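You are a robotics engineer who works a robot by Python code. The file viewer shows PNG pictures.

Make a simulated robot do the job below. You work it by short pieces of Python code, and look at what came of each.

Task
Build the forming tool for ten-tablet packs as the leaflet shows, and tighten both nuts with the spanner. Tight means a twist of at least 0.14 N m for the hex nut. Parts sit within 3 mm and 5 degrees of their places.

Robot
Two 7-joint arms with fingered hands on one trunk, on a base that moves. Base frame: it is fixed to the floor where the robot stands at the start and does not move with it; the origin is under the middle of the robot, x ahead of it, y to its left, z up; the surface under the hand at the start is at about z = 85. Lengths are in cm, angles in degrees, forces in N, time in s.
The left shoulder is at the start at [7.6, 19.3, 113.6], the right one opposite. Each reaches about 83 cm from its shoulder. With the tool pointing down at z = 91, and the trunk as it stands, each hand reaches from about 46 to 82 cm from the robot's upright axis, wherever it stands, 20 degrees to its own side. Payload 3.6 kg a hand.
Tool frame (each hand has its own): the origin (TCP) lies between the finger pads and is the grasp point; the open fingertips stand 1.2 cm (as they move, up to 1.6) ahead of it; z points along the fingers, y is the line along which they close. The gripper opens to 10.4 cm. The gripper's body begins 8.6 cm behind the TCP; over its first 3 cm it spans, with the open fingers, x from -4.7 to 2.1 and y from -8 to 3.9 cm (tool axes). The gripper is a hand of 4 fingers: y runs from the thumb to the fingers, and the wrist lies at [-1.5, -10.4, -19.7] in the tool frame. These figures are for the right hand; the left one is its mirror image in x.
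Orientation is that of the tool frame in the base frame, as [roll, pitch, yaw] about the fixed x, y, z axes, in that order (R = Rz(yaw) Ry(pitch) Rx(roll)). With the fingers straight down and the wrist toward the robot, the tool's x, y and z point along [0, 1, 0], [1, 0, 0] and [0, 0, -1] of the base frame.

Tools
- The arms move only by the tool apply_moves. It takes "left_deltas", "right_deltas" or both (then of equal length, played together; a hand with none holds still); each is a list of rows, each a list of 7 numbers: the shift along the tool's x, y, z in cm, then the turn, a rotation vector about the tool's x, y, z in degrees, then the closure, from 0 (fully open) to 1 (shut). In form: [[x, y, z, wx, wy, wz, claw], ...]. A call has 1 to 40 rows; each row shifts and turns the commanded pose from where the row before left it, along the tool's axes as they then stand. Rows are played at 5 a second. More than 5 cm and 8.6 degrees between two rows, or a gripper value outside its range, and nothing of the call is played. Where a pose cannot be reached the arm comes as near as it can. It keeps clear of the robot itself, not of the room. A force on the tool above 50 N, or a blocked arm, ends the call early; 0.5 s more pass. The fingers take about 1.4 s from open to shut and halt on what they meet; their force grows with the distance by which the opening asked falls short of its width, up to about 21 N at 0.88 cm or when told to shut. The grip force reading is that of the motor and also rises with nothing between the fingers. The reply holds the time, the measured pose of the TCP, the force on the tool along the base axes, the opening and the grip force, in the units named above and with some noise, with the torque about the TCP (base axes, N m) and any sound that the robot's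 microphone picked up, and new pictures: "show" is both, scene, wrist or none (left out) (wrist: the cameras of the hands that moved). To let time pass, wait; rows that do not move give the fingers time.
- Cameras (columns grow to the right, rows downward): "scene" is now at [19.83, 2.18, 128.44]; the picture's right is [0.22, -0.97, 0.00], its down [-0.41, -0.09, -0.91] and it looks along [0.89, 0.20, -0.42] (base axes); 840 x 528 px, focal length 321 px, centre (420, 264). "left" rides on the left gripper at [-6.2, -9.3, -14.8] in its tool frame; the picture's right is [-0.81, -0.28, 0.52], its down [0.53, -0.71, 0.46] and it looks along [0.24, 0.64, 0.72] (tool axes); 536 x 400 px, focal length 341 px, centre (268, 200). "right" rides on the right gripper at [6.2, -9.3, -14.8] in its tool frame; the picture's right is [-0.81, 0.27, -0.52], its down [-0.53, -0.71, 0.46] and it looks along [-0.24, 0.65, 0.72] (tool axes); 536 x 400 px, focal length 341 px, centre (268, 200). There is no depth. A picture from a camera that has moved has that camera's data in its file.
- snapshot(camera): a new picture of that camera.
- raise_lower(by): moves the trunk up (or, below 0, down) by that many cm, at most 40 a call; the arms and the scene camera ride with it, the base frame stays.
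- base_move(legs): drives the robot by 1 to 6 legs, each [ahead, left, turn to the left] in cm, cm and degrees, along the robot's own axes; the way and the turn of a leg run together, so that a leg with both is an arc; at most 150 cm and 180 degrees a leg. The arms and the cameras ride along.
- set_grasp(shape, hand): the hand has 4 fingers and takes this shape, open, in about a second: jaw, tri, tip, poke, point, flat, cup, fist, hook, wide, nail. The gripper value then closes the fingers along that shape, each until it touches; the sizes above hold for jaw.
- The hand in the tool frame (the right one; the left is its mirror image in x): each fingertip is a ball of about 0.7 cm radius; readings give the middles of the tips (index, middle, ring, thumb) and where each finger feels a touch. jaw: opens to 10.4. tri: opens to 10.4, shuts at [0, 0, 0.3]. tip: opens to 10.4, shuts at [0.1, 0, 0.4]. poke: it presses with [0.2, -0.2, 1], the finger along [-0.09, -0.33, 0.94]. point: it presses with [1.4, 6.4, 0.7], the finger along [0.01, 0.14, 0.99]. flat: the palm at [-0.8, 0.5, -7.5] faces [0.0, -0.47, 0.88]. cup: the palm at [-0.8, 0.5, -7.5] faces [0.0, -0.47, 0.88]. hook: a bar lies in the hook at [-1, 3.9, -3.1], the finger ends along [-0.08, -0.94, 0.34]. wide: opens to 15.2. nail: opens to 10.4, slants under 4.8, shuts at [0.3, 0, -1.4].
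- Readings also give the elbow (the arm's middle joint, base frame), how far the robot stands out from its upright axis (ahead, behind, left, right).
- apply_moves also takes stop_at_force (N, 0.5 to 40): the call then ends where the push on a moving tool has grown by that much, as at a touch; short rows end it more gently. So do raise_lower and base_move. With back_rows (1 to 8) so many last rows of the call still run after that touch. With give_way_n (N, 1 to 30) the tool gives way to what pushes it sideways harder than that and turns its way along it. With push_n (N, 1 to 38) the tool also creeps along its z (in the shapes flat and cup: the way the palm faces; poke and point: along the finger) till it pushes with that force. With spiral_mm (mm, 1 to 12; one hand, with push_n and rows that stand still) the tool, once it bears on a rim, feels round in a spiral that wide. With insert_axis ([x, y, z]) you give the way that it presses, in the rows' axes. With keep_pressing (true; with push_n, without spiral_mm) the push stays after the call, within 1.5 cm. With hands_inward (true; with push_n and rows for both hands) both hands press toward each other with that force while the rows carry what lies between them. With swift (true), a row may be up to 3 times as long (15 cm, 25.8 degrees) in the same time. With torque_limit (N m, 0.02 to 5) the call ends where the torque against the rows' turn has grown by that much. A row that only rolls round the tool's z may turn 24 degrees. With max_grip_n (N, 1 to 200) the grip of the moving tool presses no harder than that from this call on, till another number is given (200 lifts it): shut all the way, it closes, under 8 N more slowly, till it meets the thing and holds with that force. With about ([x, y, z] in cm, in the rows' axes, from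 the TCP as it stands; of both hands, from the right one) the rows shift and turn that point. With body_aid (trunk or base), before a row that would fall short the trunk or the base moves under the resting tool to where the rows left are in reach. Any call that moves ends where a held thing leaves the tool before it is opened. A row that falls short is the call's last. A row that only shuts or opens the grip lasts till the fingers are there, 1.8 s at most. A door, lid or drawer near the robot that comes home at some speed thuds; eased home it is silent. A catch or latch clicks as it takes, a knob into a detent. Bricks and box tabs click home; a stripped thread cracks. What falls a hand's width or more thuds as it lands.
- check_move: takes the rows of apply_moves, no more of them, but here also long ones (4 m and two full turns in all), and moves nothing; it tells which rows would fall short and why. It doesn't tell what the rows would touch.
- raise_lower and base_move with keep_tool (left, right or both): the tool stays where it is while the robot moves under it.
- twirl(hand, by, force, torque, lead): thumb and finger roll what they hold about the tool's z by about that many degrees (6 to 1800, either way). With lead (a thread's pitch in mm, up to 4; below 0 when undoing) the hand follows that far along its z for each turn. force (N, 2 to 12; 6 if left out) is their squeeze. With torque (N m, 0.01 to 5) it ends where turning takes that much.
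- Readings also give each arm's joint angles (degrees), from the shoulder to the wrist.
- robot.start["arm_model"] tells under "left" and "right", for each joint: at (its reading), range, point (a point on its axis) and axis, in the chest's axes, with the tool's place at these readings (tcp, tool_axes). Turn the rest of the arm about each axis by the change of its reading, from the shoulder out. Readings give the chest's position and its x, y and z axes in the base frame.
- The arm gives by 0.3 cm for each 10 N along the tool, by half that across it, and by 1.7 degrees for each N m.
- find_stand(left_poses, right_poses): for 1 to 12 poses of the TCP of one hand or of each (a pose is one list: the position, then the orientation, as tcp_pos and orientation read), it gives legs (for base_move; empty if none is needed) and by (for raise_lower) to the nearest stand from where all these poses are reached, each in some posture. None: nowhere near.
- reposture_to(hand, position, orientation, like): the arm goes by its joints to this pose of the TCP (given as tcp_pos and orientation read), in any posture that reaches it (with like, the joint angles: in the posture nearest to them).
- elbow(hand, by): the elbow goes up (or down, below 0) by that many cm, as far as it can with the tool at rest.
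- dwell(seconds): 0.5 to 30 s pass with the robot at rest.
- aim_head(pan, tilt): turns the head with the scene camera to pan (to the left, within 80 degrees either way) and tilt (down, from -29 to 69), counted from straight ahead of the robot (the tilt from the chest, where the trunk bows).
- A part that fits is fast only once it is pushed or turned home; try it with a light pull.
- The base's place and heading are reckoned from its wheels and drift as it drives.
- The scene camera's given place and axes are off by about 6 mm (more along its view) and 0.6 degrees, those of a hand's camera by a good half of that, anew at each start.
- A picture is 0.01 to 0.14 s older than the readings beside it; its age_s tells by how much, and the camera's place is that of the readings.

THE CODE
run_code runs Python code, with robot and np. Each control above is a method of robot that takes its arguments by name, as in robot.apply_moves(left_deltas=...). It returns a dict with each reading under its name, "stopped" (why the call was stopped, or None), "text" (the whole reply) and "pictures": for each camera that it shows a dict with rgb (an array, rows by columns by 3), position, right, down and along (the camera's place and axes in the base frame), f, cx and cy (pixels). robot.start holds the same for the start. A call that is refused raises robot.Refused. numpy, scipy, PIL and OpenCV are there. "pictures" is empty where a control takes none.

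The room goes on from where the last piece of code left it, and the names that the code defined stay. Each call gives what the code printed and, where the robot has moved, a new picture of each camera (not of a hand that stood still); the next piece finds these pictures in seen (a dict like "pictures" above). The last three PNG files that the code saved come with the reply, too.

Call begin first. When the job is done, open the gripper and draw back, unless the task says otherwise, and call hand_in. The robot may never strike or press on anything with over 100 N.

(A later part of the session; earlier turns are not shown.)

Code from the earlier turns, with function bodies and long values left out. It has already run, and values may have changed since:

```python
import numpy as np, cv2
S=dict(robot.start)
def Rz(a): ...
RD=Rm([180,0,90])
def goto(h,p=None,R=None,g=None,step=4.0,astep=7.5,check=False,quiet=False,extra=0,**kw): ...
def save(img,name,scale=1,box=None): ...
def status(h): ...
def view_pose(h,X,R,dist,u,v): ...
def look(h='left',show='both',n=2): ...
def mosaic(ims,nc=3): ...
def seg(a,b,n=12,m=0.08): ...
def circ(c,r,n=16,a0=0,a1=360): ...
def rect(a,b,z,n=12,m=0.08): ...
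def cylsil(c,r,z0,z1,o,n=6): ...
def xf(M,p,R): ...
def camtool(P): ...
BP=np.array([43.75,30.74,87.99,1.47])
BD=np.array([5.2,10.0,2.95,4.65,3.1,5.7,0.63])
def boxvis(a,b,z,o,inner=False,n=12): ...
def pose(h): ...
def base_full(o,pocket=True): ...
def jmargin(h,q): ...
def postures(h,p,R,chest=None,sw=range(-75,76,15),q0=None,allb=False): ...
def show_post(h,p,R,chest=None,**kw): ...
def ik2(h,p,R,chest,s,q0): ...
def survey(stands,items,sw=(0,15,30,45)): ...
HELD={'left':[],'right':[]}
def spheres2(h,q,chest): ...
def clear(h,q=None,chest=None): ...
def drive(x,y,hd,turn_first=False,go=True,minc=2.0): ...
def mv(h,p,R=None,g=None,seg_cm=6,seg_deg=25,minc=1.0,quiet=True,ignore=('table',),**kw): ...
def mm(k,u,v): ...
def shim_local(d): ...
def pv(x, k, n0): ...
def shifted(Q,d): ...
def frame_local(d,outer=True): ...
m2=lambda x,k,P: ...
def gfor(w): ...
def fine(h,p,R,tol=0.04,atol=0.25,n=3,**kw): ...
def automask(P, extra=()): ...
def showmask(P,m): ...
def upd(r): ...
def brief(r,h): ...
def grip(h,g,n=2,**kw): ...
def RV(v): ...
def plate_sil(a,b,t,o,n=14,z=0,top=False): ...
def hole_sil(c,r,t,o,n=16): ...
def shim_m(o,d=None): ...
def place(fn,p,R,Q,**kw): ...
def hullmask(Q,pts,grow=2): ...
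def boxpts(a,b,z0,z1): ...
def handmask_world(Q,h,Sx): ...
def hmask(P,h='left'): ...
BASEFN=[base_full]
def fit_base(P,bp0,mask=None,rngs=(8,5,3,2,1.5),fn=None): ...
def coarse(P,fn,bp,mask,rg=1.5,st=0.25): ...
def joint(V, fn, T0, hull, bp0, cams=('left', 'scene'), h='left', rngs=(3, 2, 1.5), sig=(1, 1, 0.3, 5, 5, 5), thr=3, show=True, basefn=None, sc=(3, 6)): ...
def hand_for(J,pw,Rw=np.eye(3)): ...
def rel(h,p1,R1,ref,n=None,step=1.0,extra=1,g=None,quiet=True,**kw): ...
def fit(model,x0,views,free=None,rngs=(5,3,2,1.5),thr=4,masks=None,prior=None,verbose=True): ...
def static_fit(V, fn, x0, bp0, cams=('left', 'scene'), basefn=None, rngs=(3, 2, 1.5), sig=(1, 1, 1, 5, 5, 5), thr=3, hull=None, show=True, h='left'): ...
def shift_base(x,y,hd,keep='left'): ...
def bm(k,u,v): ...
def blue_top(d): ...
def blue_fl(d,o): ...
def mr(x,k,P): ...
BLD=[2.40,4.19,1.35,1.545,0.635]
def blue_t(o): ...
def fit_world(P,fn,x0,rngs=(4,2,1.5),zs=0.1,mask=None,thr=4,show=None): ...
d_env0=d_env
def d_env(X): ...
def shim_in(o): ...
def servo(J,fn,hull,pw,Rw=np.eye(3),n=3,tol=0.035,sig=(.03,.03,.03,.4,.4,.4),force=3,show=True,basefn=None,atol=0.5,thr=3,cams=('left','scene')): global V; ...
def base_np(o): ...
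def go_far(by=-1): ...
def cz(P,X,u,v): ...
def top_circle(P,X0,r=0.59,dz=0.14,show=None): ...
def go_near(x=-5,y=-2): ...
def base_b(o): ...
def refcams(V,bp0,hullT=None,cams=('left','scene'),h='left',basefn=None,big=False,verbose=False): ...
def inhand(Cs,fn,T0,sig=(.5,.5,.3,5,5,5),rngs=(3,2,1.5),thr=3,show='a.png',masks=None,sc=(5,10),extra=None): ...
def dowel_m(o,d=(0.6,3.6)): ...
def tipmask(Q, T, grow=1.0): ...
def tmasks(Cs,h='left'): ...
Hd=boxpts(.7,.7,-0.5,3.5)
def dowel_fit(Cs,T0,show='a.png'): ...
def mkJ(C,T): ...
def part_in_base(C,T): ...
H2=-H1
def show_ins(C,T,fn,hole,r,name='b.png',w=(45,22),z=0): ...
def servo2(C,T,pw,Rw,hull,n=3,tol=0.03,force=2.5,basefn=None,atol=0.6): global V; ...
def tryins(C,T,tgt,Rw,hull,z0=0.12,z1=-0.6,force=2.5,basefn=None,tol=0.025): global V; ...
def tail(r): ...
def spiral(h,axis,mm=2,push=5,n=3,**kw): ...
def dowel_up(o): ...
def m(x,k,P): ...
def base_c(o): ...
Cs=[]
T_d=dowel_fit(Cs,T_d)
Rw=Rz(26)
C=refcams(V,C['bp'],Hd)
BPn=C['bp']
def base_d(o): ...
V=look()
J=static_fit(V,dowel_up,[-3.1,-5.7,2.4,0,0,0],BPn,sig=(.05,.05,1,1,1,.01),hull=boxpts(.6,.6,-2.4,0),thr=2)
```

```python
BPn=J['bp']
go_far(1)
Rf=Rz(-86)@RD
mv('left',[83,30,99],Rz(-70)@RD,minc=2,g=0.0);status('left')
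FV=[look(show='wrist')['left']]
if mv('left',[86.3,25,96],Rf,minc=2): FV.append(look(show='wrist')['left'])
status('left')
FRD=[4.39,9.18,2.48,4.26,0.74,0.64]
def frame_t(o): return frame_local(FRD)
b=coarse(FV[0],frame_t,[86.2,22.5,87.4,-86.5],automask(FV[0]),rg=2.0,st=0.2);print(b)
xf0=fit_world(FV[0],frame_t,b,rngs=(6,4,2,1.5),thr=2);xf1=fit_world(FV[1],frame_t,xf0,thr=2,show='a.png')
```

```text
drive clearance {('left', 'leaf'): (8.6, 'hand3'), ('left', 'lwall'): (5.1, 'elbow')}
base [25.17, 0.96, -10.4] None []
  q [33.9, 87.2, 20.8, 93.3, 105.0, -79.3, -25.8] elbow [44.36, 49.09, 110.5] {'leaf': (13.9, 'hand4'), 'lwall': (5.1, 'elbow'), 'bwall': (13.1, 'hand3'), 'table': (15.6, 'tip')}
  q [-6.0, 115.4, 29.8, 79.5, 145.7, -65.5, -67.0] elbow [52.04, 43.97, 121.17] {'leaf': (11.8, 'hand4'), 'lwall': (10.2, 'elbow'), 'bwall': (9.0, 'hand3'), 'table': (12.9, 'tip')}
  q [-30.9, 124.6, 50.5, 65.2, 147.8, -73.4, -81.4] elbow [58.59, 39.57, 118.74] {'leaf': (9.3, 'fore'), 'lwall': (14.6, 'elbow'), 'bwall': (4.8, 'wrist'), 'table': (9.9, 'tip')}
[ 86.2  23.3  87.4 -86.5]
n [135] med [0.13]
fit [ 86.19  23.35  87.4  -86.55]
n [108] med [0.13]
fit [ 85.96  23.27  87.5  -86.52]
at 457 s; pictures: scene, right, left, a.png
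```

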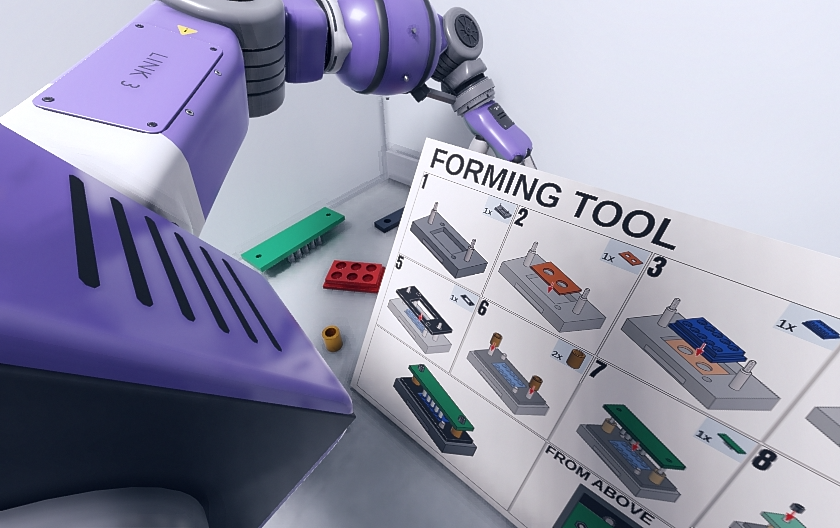

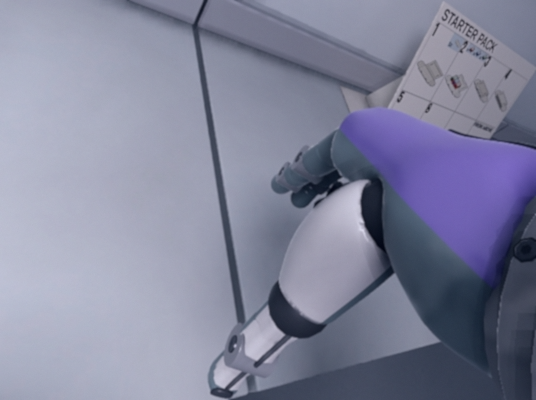

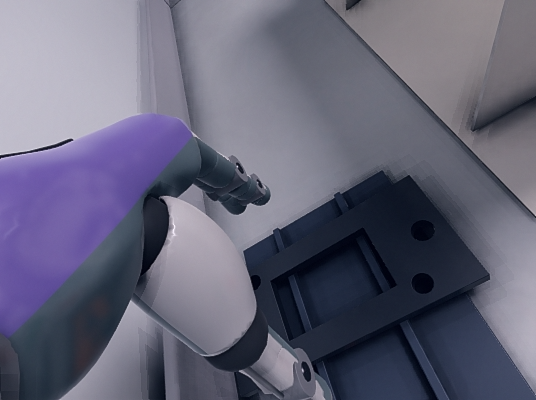

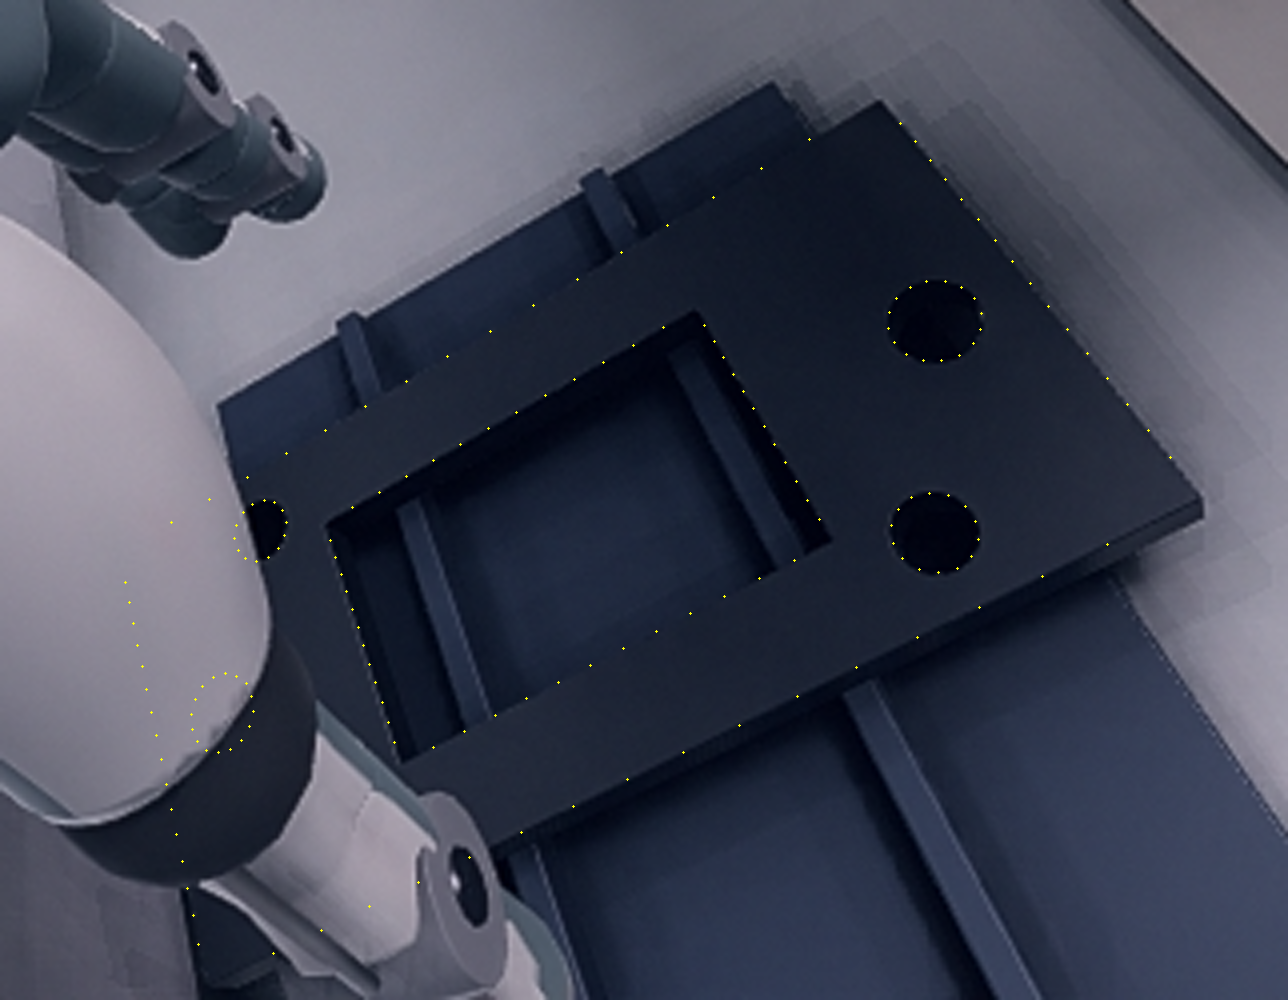

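```python
def d_env(X):
    return d_env0(Rz(BP[3]-BPn[3])@(X-np.array([BPn[0],BPn[1],0]))+np.array([BP[0],BP[1]-0.1,0]))
Rf=Rz(xf1[3])@RD;pg=np.array([xf1[0],xf1[1],87.45-0.33+0.33])
mv('left',pg+[0,0,2.5],Rf,minc=2,stop_at_force=4);status('left')
P=look(show='wrist')['left'];xf2=fit_world(P,frame_t,xf1,thr=2)
if np.linalg.norm(xf2[:2]-xf1[:2])<0.4:
    Rf=Rz(xf2[3])@RD;pg=np.array([xf2[0],xf2[1],xf2[2]+0.0])
    r=mv('left',pg,Rf,step=0.4,stop_at_force=3,quiet=False,extra=1)
    if r:
        grip('left',gfor(9.3),2);grip('left',1.0,3,max_grip_n=12)
        Pa=look(show='wrist')['left'];xf3=fit_world(Pa,frame_t,xf2,thr=2);p,R=pose('left');T_f=(R.T@(xf3[:3]-p),R.T@Rz(xf3[3]));print(T_f[0])
        goto('left',p+[-0.3,0,2],step=0.4,extra=2)
        Pb=look(show='wrist')['left'];save(mosaic([Pa,Pb],2),'a.png',1.8)
```

```text
q [-38.2, 123.9, 52.5, 69.5, 146.3, -65.4, -82.3] elbow [59.45, 39.79, 115.92] {'leaf': (6.8, 'fore'), 'lwall': (15.3, 'elbow'), 'bwall': (4.7, 'wrist'), 'table': (3.7, 'tip')}
n [84] med [0.16]
fit [ 85.99  23.28  87.4  -86.47]
left fk [86.01 23.22 87.45] [179.89  -0.03   3.38] F [-0.6, -0.2, 0.0] T [-0.02, -0.01, -0.04] open 9.72 gf 0.1 touch None stopped None []
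left fk [86.01 23.22 87.45] [179.89  -0.03   3.38] F [0.2, 1.0, -0.1] T [-0.02, -0.01, 0.05] open 9.52 gf 6.3 touch [[-0.81, 4.62, -0.02], [0.93, 4.6, 0.5], None, [0.04, -4.23, -0.05]] stopped None []
left fk [86.01 23.15 87.44] [179.75  -0.03   3.3 ] F [0.0, 0.8, 0.4] T [-0.08, 0.04, -0.02] open 9.3 gf 12.1 touch [[-0.76, 4.62, 0.0], [0.88, 4.65, 0.38], None, [-0.03, -4.24, 0.16]] stopped None []
n [39] med [0.12]
fit [ 86.06  23.23  87.51 -86.88]
[-0.   -0.06  0.05]
left fk [85.77 23.15 89.44] [-179.7    -0.07    3.25] F [-0.6, -0.7, -2.6] T [0.05, 0.02, -0.01] open 9.3 gf 12.0 touch [[-0.8, 4.56, 0.12], [0.85, 4.55, 0.44], None, [-0.04, -4.21, 0.19]] stopped None []
at 470 s; pictures: scene, left, a.png
```

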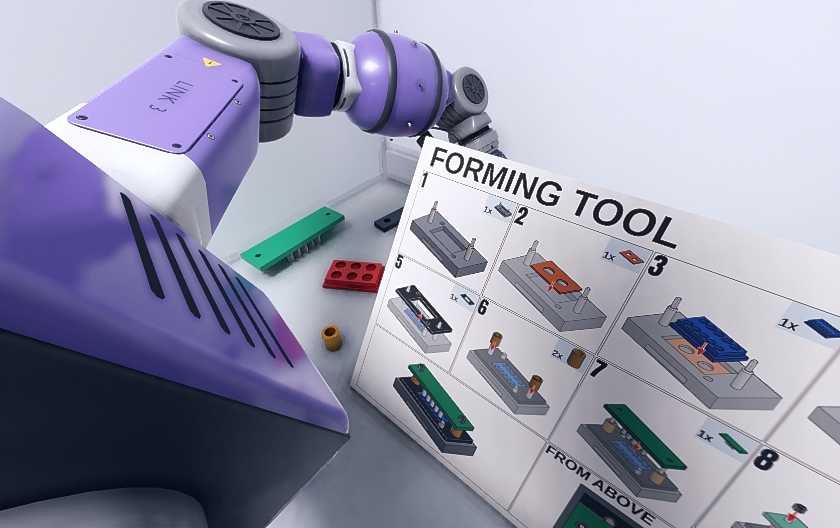

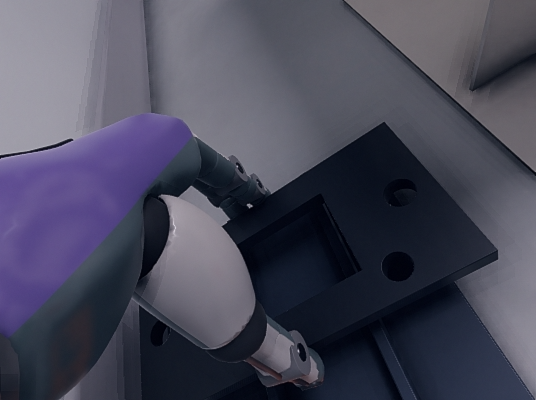

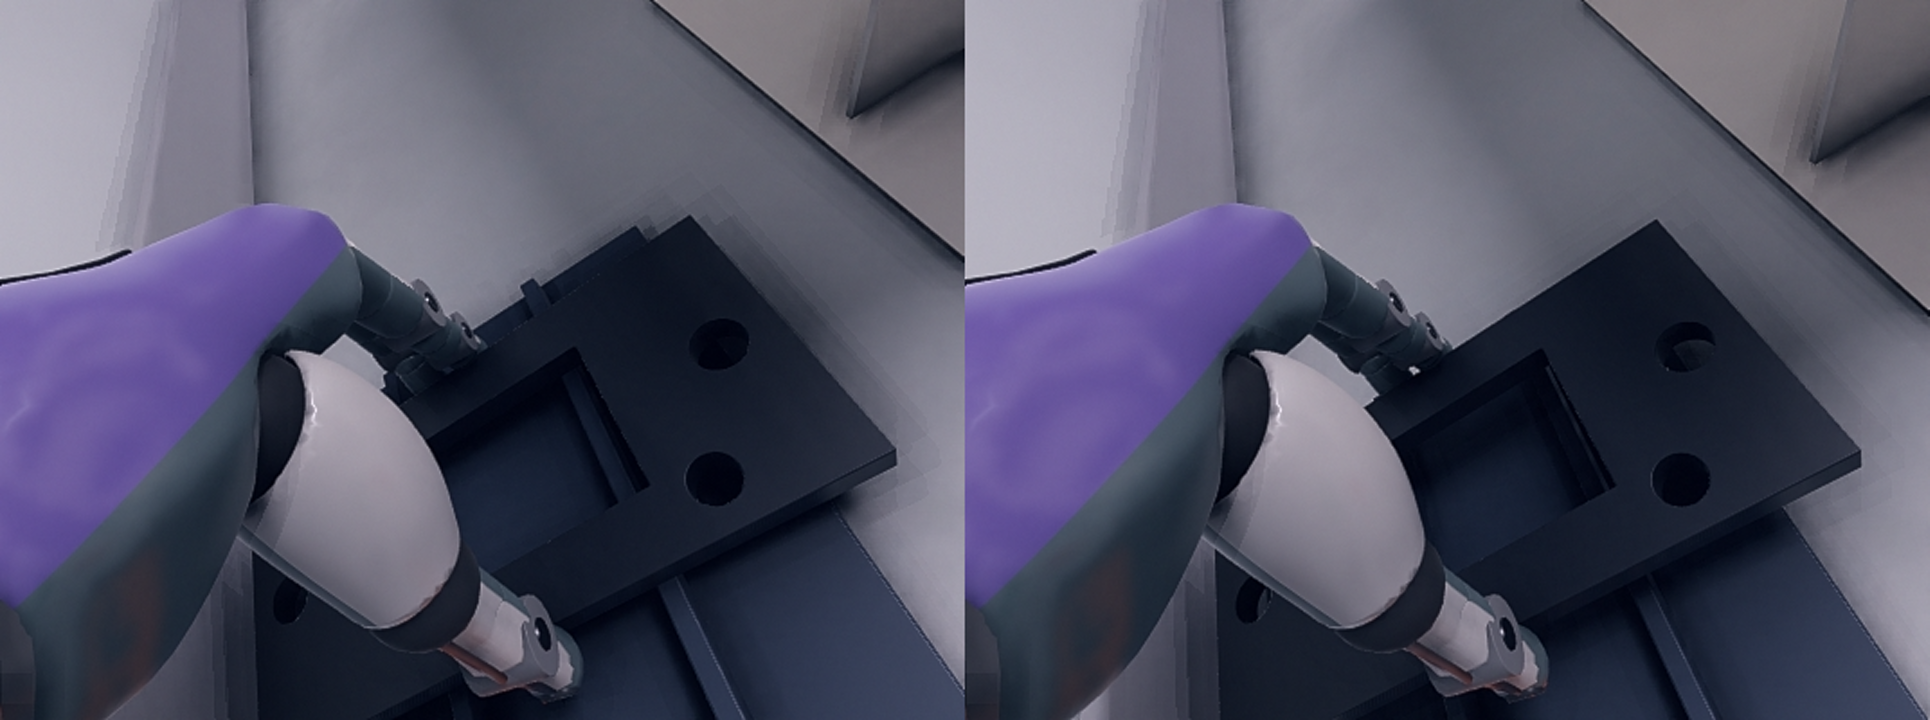

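```python
HELD['left']=[([sx*9.2,sy*4.4,0.6],0.5) for sx in(1,0,-1) for sy in(1,-1)]
H_f=boxpts(4.4,9.2,-0.9,0)
def inhand1(fn,T0,sig=(.3,.3,.3,3,3,3),thr=2,show=None,rngs=(5,3,1.5)):
    P=look(show='wrist')['left'];C=dict(Qt=[camtool(P)],Ps=[P],hm=[automask(P)]);return inhand([C],fn,T0,sig=sig,thr=thr,show=show,rngs=rngs,sc=(3,6))
T_f=inhand1(frame_t,T_f)
mv('left',[84,25,94],step=1.0,minc=0.3);mv('left',[81,34,99],Rz(-70)@RD,step=1.5,astep=4,minc=2);status('left')
T_f=inhand1(frame_t,T_f,show='a.png');print(S.get('left_touch'),S['left_opening'])
```

```text
n [52] med [0.16]
in hand [-0.03 -0.11 -0.27] rot [-2.03  3.5  -0.74] extra [] sd [0.01 0.02 0.04 0.27 0.26 0.1 ]
  q [-15.2, 105.0, 48.8, 78.4, 132.7, -75.1, -63.8] elbow [50.04, 45.91, 116.68] {'leaf': (10.3, 'held'), 'lwall': (8.5, 'elbow'), 'bwall': (5.4, 'held'), 'table': (12.6, 'tip')}
n [54] med [0.13]
in hand [-0.02 -0.08 -0.15] rot [-0.28 -0.71  0.08] extra [] sd [0.01 0.02 0.04 0.27 0.23 0.1 ]
[[-0.8, 4.61, 0.08], [0.87, 4.59, 0.56], None, [-0.04, -4.18, 0.24]] 9.33
at 476 s; pictures: scene, left
```

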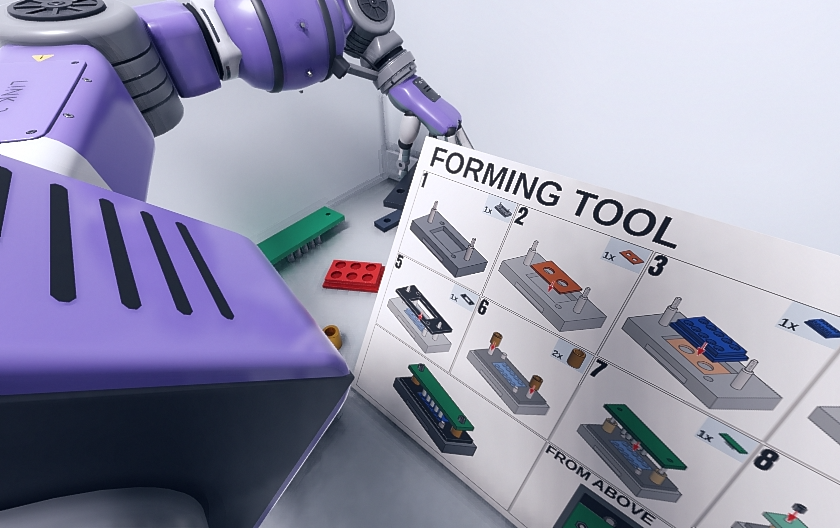

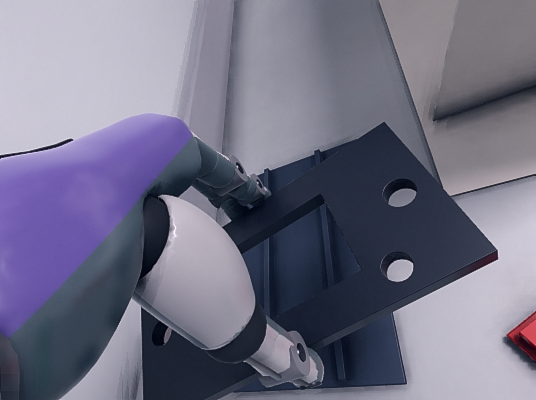

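```python
mv('left',[80,38,101],Rz(-65)@RD,step=1.5,astep=4,minc=2);status('left')
r=drive(-5,-1.5,S['robot x, y, heading'][2]);status('left')
IV=[]
if r:
  for yaw,p in [(-45,[45,36,100]),(-10,[43,36,99]),(25,[40,36,99]),(3,[40.5,35,98])]:
    if mv('left',p,Rz(yaw)@RD,minc=2,step=1.5,astep=4): IV.append(look())
save(mosaic([V['left'] for V in IV],2),'a.png',1.5);save(mosaic([V['scene']['rgb'][150:320,300:500] for V in IV],2),'b.png',4)
```

```text
q [-9.7, 101.0, 49.1, 75.7, 128.5, -80.4, -61.3] elbow [48.33, 47.3, 116.03] {'leaf': (11.5, 'held'), 'lwall': (7.3, 'fore'), 'bwall': (6.3, 'held'), 'table': (14.6, 'tip')}
drive clearance {('left', 'leaf'): (3.9, 'held'), ('left', 'lwall'): (7.3, 'fore'), ('left', 'bwall'): (6.3, 'held')}
base [-5.96, -1.58, -9.8] None []
  q [-9.7, 101.0, 49.1, 75.7, 128.6, -80.4, -61.3] elbow [17.21, 44.38, 115.78] {'leaf': (9.5, 'fing'), 'lwall': (9.1, 'fore'), 'bwall': (37.5, 'held'), 'table': (14.8, 'tip')}
at 490 s; pictures: scene, right, left, a.png, b.png
```

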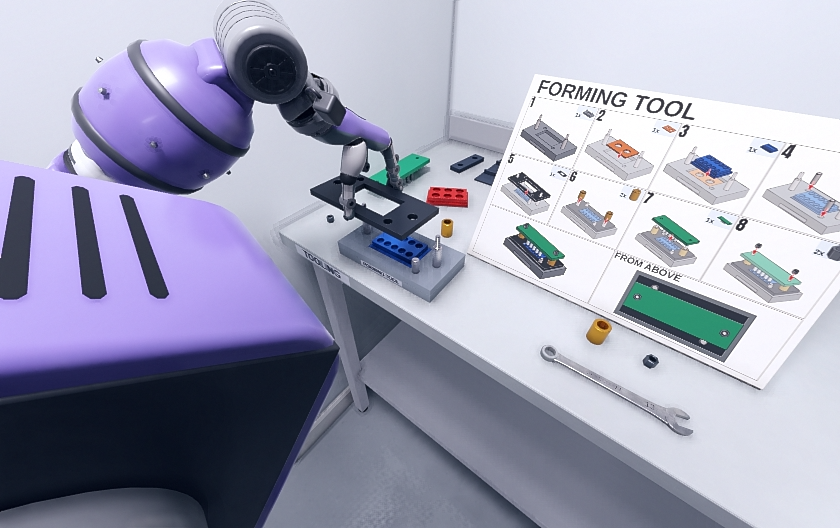

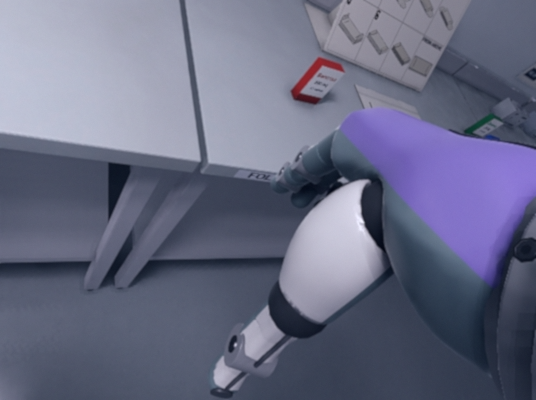

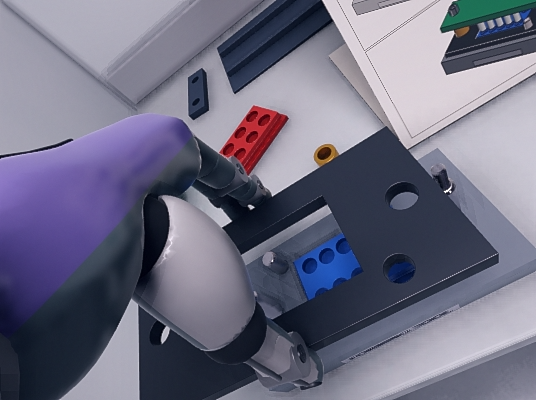

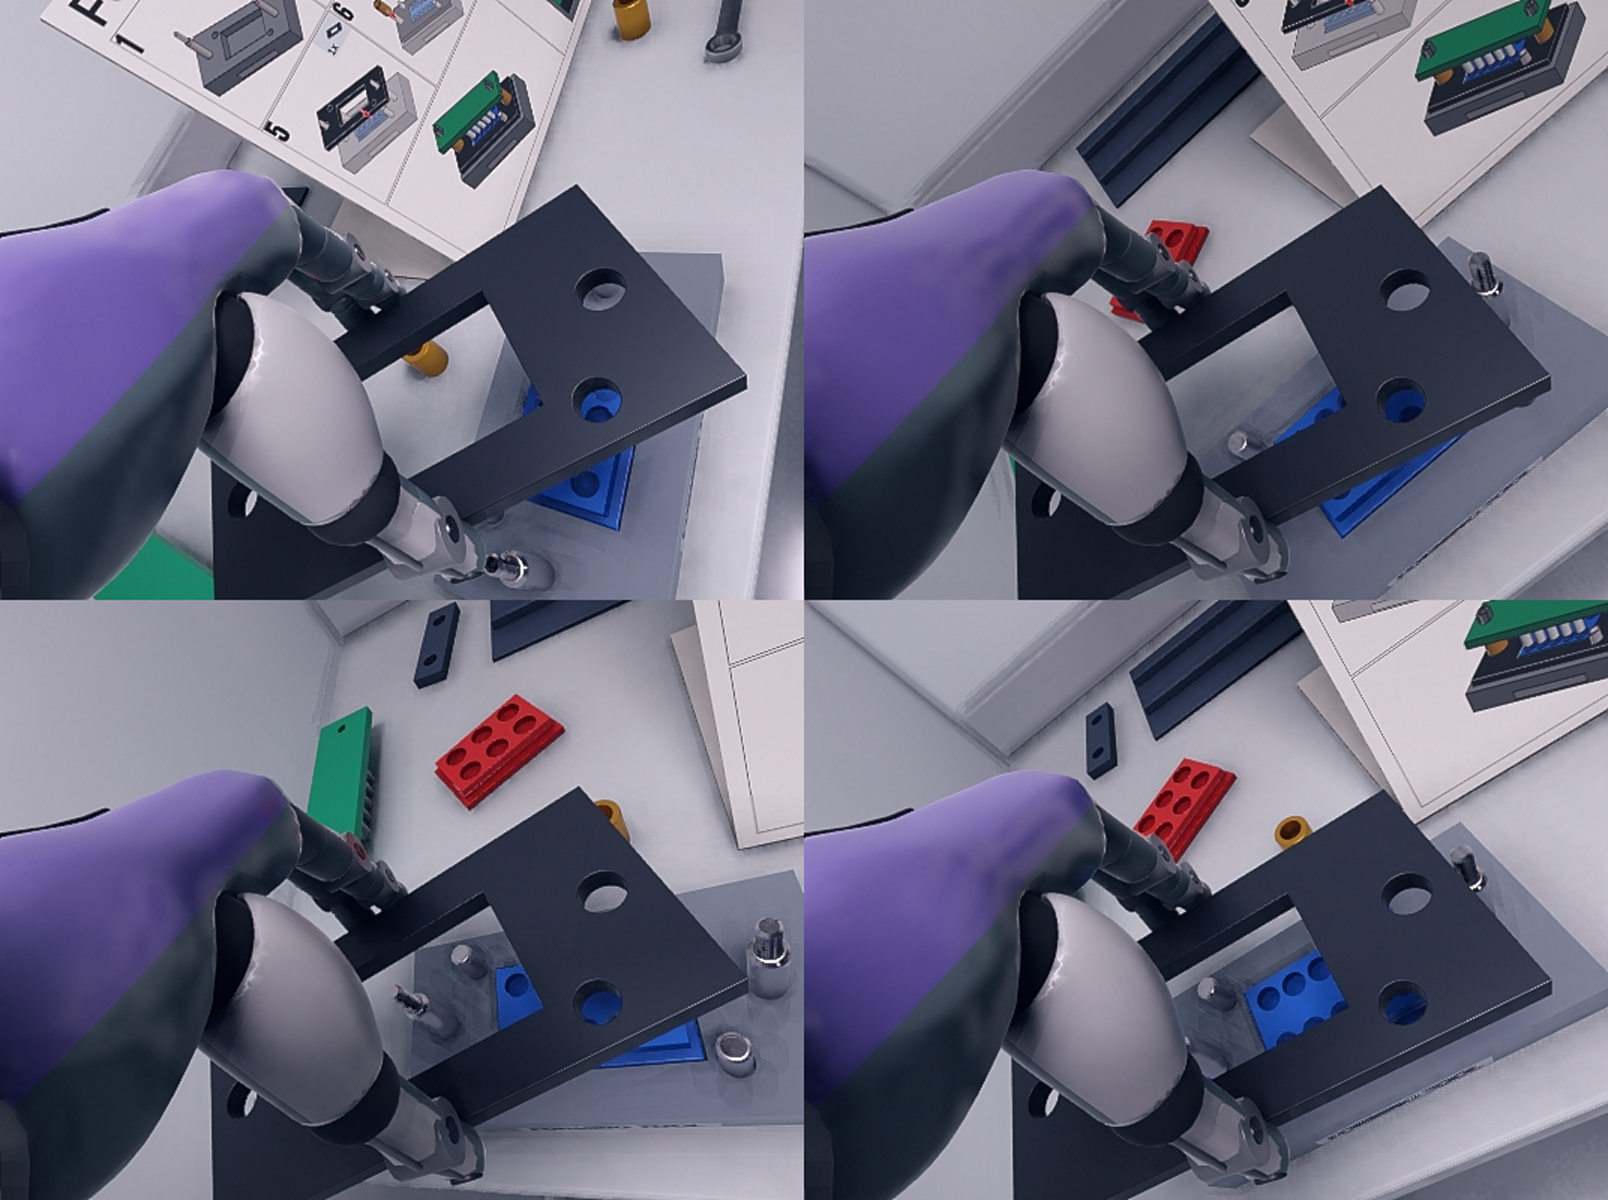

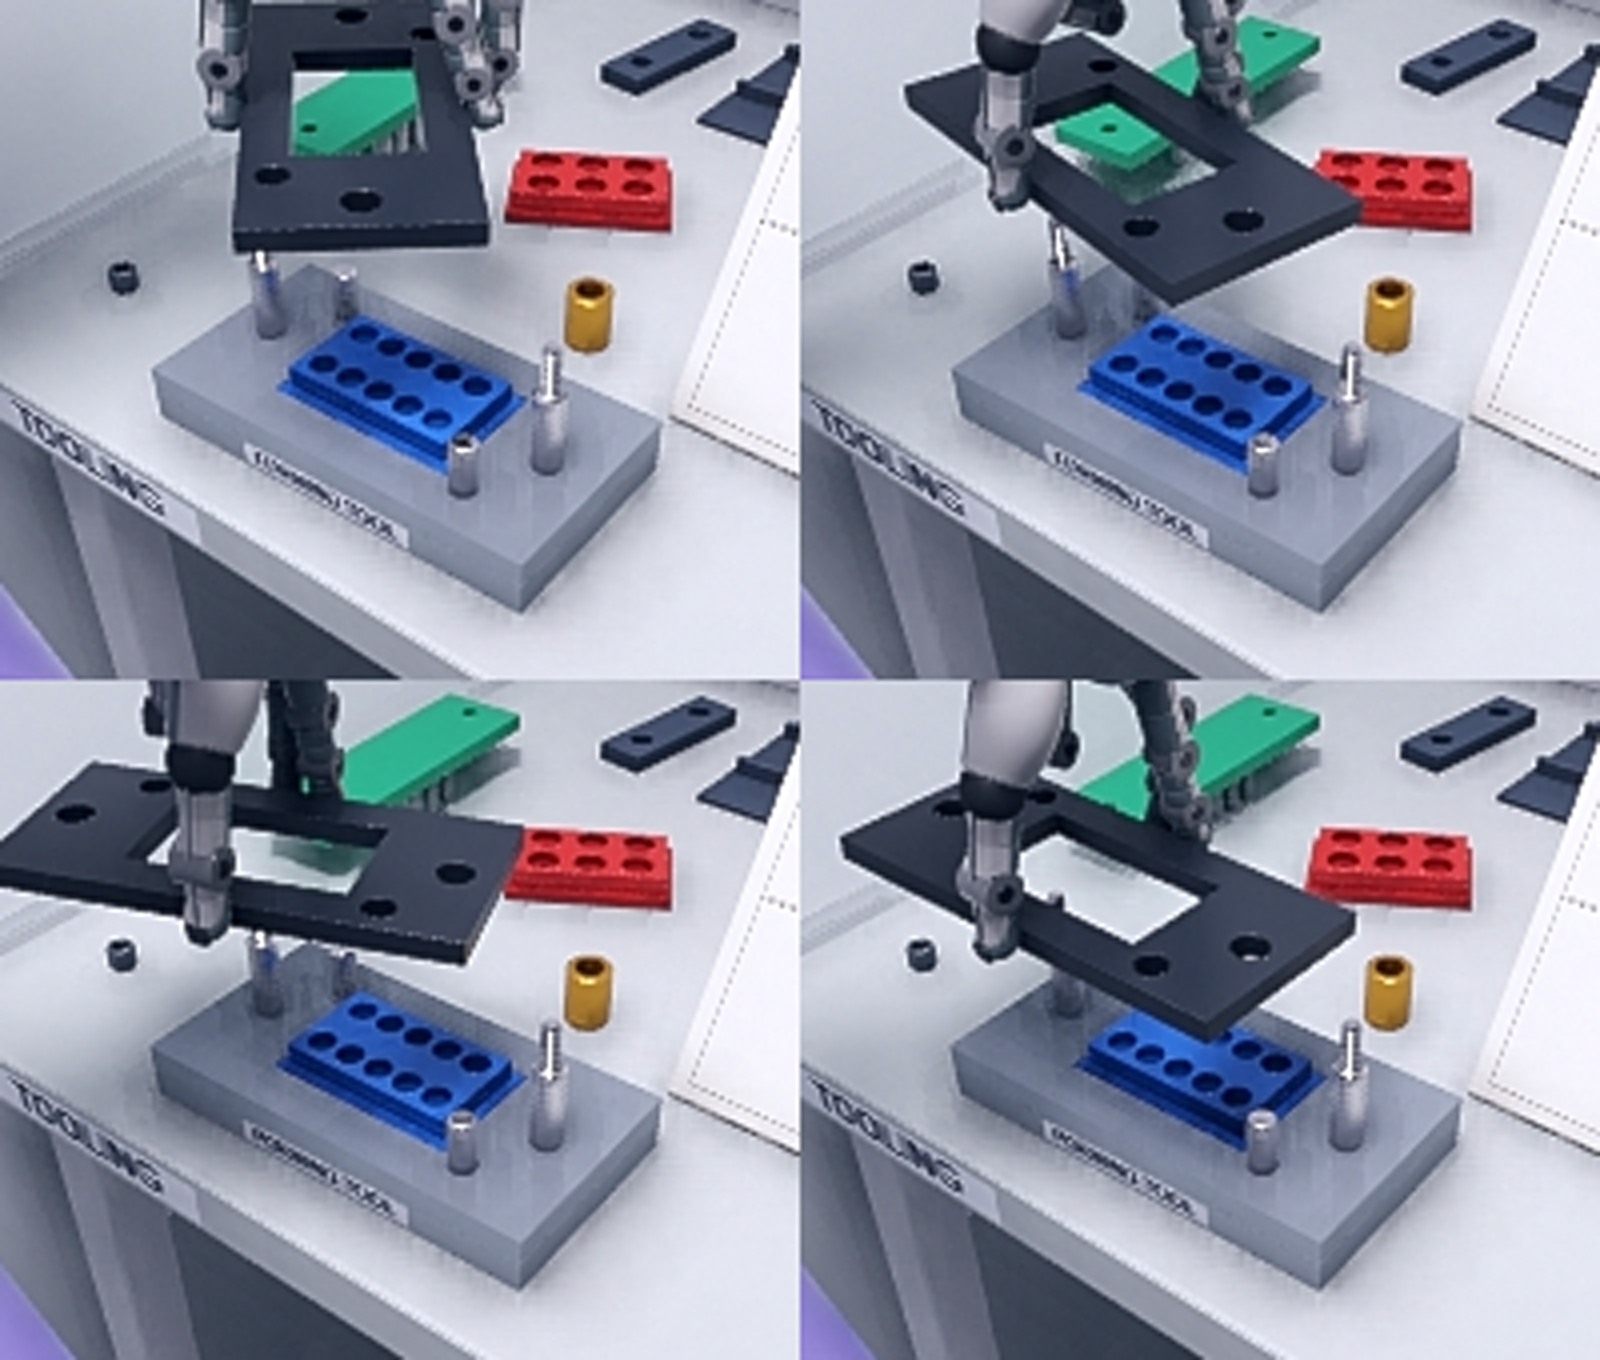

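```python
def win_sil(a,b,t,o,n=10):
    C=[(a,b),(-a,b),(-a,-b),(a,-b)];N=[(0,1),(-1,0),(0,-1),(1,0)];L=[]
    for i in range(4):
        far=(np.array(o[:2])-np.array(C[i]))@np.array(N[i])<0;zz=-t if far else 0
        L.append(seg([*C[i],zz],[*C[(i+1)%4],zz],n,0.2))
    return np.vstack(L)
def frame_m(o,d=None):
    a,b,t,wa,wb,pr,dr=d if d is not None else FR2
    return np.vstack([plate_sil(a,b,t,o,16),win_sil(wa,wb,t,o),circ([0,7.6,0],pr,16),circ([0,-7.6,0],pr,16),circ([3.1,5.7,0],dr,14),circ([-3.1,-5.7,0],dr,14)])
FR2=[4.4,9.2,0.9,2.48,4.27,0.745,0.645]
V=IV[-1];Ht=lambda T,H:H@T[1].T+T[0]
T_f=inhand([dict(Qt=[camtool(V['left'])],Ps=[V['left']],hm=[automask(V['left'])])],frame_m,T_f,sig=(.3,.3,.3,3,3,3),rngs=(6,4,2,1.5),thr=2,show=None)
C=refcams(IV[0],BPn,Ht(T_f,H_f),big=True,verbose=True);print(C['bp']);BPn=C['bp']
Cs=[refcams(V,BPn,Ht(T_f,H_f),verbose=True) for V in IV]
for C in Cs: print(C['bp']);T=inhand([C],frame_m,T_f,sig=(.3,.3,.3,3,3,3),rngs=(4,2,1.5),thr=2,show=None,extra=FR2)
J=joint(IV[-1],frame_m,T_f,H_f,BPn,sig=(.3,.3,.3,3,3,3),rngs=(4,2,1.5),thr=2)
```

```text
n [81] med [0.15]
in hand [-0.01  0.22  0.22] rot [ 3.68 -0.33  0.58] extra [] sd [0.   0.01 0.03 0.18 0.2  0.1 ]
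n [41] med [0.32]
n [37, 232] med [0.2  0.15]
[42.88 32.22 88.07  3.05]
n [37, 232] med [0.2  0.15]
n [39, 220] med [0.32 0.17]
n [24, 224] med [0.34 0.15]
n [27, 159] med [0.09 0.13]
[42.88 32.22 88.07  3.05]
n [80, 108] med [0.1  0.34]
in hand [-0.02  0.3   0.28] rot [-0.12 -1.47 -0.21] extra [4.44 9.19 0.92 2.5  4.24 0.77 0.65] sd [0.01 0.01 0.01 0.18 0.08 0.07 0.01 0.01 0.02 0.01 0.01 0.01 0.01]
[42.82 32.26 88.07  2.44]
n [78, 88] med [0.09 0.26]
in hand [0.01 0.25 0.22] rot [-0.13 -1.4  -0.16] extra [4.42 9.2  0.9  2.48 4.28 0.76 0.67] sd [0.01 0.01 0.02 0.17 0.09 0.07 0.01 0.01 0.02 0.01 0.01 0.01 0.01]
[42.87 32.36 87.91  3.19]
n [77, 91] med [0.13 0.44]
in hand [0.08 0.38 0.48] rot [-0.43 -0.89  0.16] extra [4.48 9.35 0.92 2.52 4.32 0.78 0.65] sd [0.01 0.01 0.02 0.19 0.1  0.08 0.01 0.01 0.03 0.01 0.01 0.01 0.01]
[42.68 32.3  88.01  3.22]
n [81, 61] med [0.09 0.16]
in hand [-0.01  0.2   0.19] rot [ 0.25 -0.19  0.06] extra [4.4  9.18 0.88 2.47 4.28 0.75 0.66] sd [0.01 0.01 0.02 0.18 0.09 0.08 0.01 0.01 0.02 0.01 0.01 0.01 0.01]
n [29, 161, 80, 111] med [0.07 0.14 0.13 0.16]
base [43.09 32.31 87.95  3.22  0.01  0.02] part in tool [-0.01  0.22  0.21] [ 0.09 -0.07  0.03] sd [0.   0.01 0.02 0.13 0.13 0.08]
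part in base [-2.32  2.85  9.73] [ 2.15  1.48 -0.36] cam [-0.11  0.05 -0.02  0.05  0.05  0.07]
at 490 s; pictures: a.png, b.png
```

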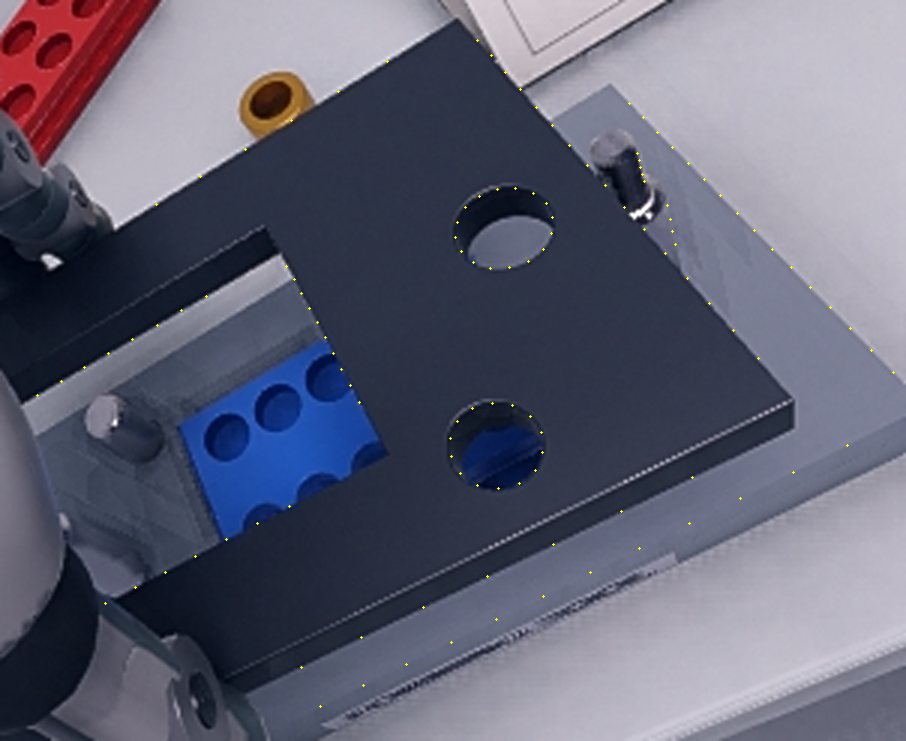

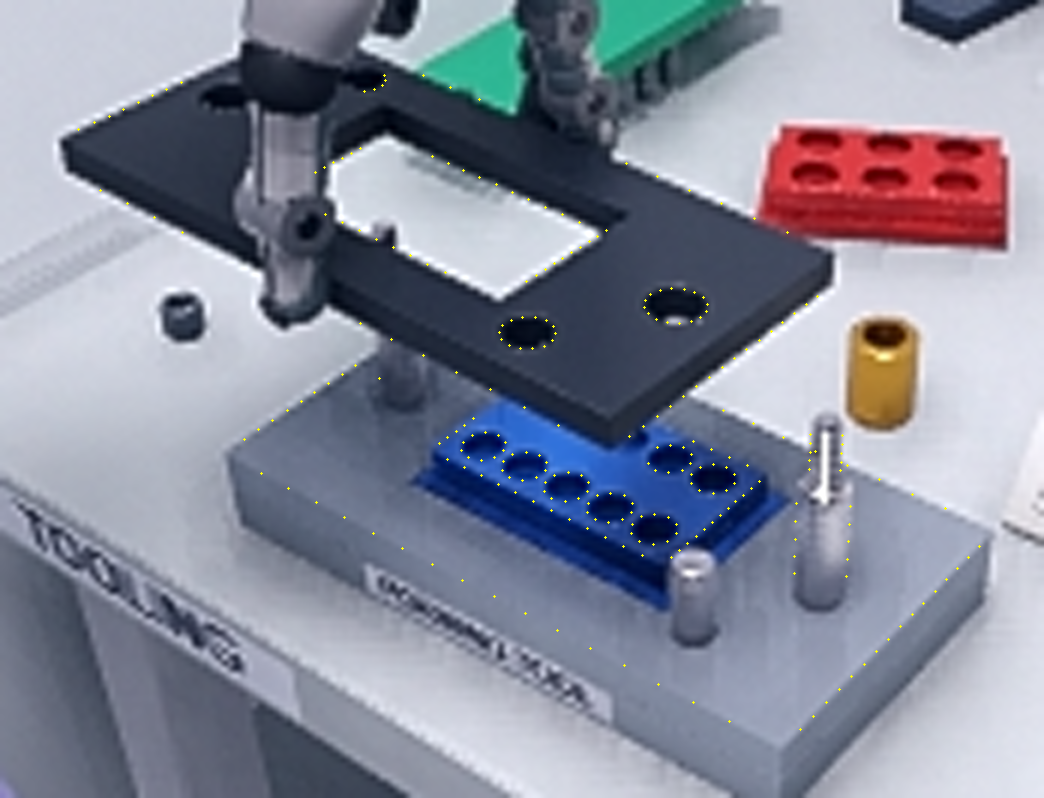

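```python
FR2=[4.4,9.2,0.9,2.48,4.28,0.75,0.655];BPn=J['bp']
def base_e(o):
    L=[rect(BD[0],BD[1],0,20),boxvis(BD[0],BD[1],-3.0,o,n=8)*1 if False else rect(BD[0],BD[1],0,4),xf(blue_top(BLD),np.array([0,0.04,1.03]),np.eye(3))]
    L+=[cylsil([0,s*7.6],r,z0,z1,o,6) for s in(1,-1) for r,z0,z1 in((.7,.5,3.5),(.39,4.2,5.6))]
    return np.vstack(L)
BASEFN[0]=base_e
p1,R1=hand_for(J,[0,0,9]);mv('left',p1,R1,step=1.5,astep=3);J['hand']=pose('left')
J=servo(J,frame_m,H_f,np.array([0,0,7.2]),sig=(.05,.05,.05,.7,.7,.7),n=2,tol=0.06,thr=2)
```

```text
n [8, 140, 82, 106] med [0.07 0.09 0.1  0.14]
base [43.15 32.3  87.98  3.27  0.01 -0.03] part in tool [0.   0.22 0.23] [ 0.16 -0.04  0.03] sd [0.   0.01 0.02 0.13 0.12 0.07]
part in base [-0.06 -0.07  7.17] [-0.36 -0.16 -0.4 ] cam [-0.12  0.03  0.08 -0.11 -0.04  0.08]
n [9, 145, 83, 101] med [0.06 0.1  0.11 0.16]
base [43.21 32.34 88.02  3.27  0.01 -0.04] part in tool [0.01 0.22 0.24] [ 0.   -0.    0.03] sd [0.   0.01 0.02 0.13 0.12 0.07]
part in base [0.   0.1  7.16] [0.05 0.11 0.15] cam [-0.08  0.08  0.12 -0.11 -0.07  0.09]
at 494 s; pictures: scene, left, a.png, b.png
```

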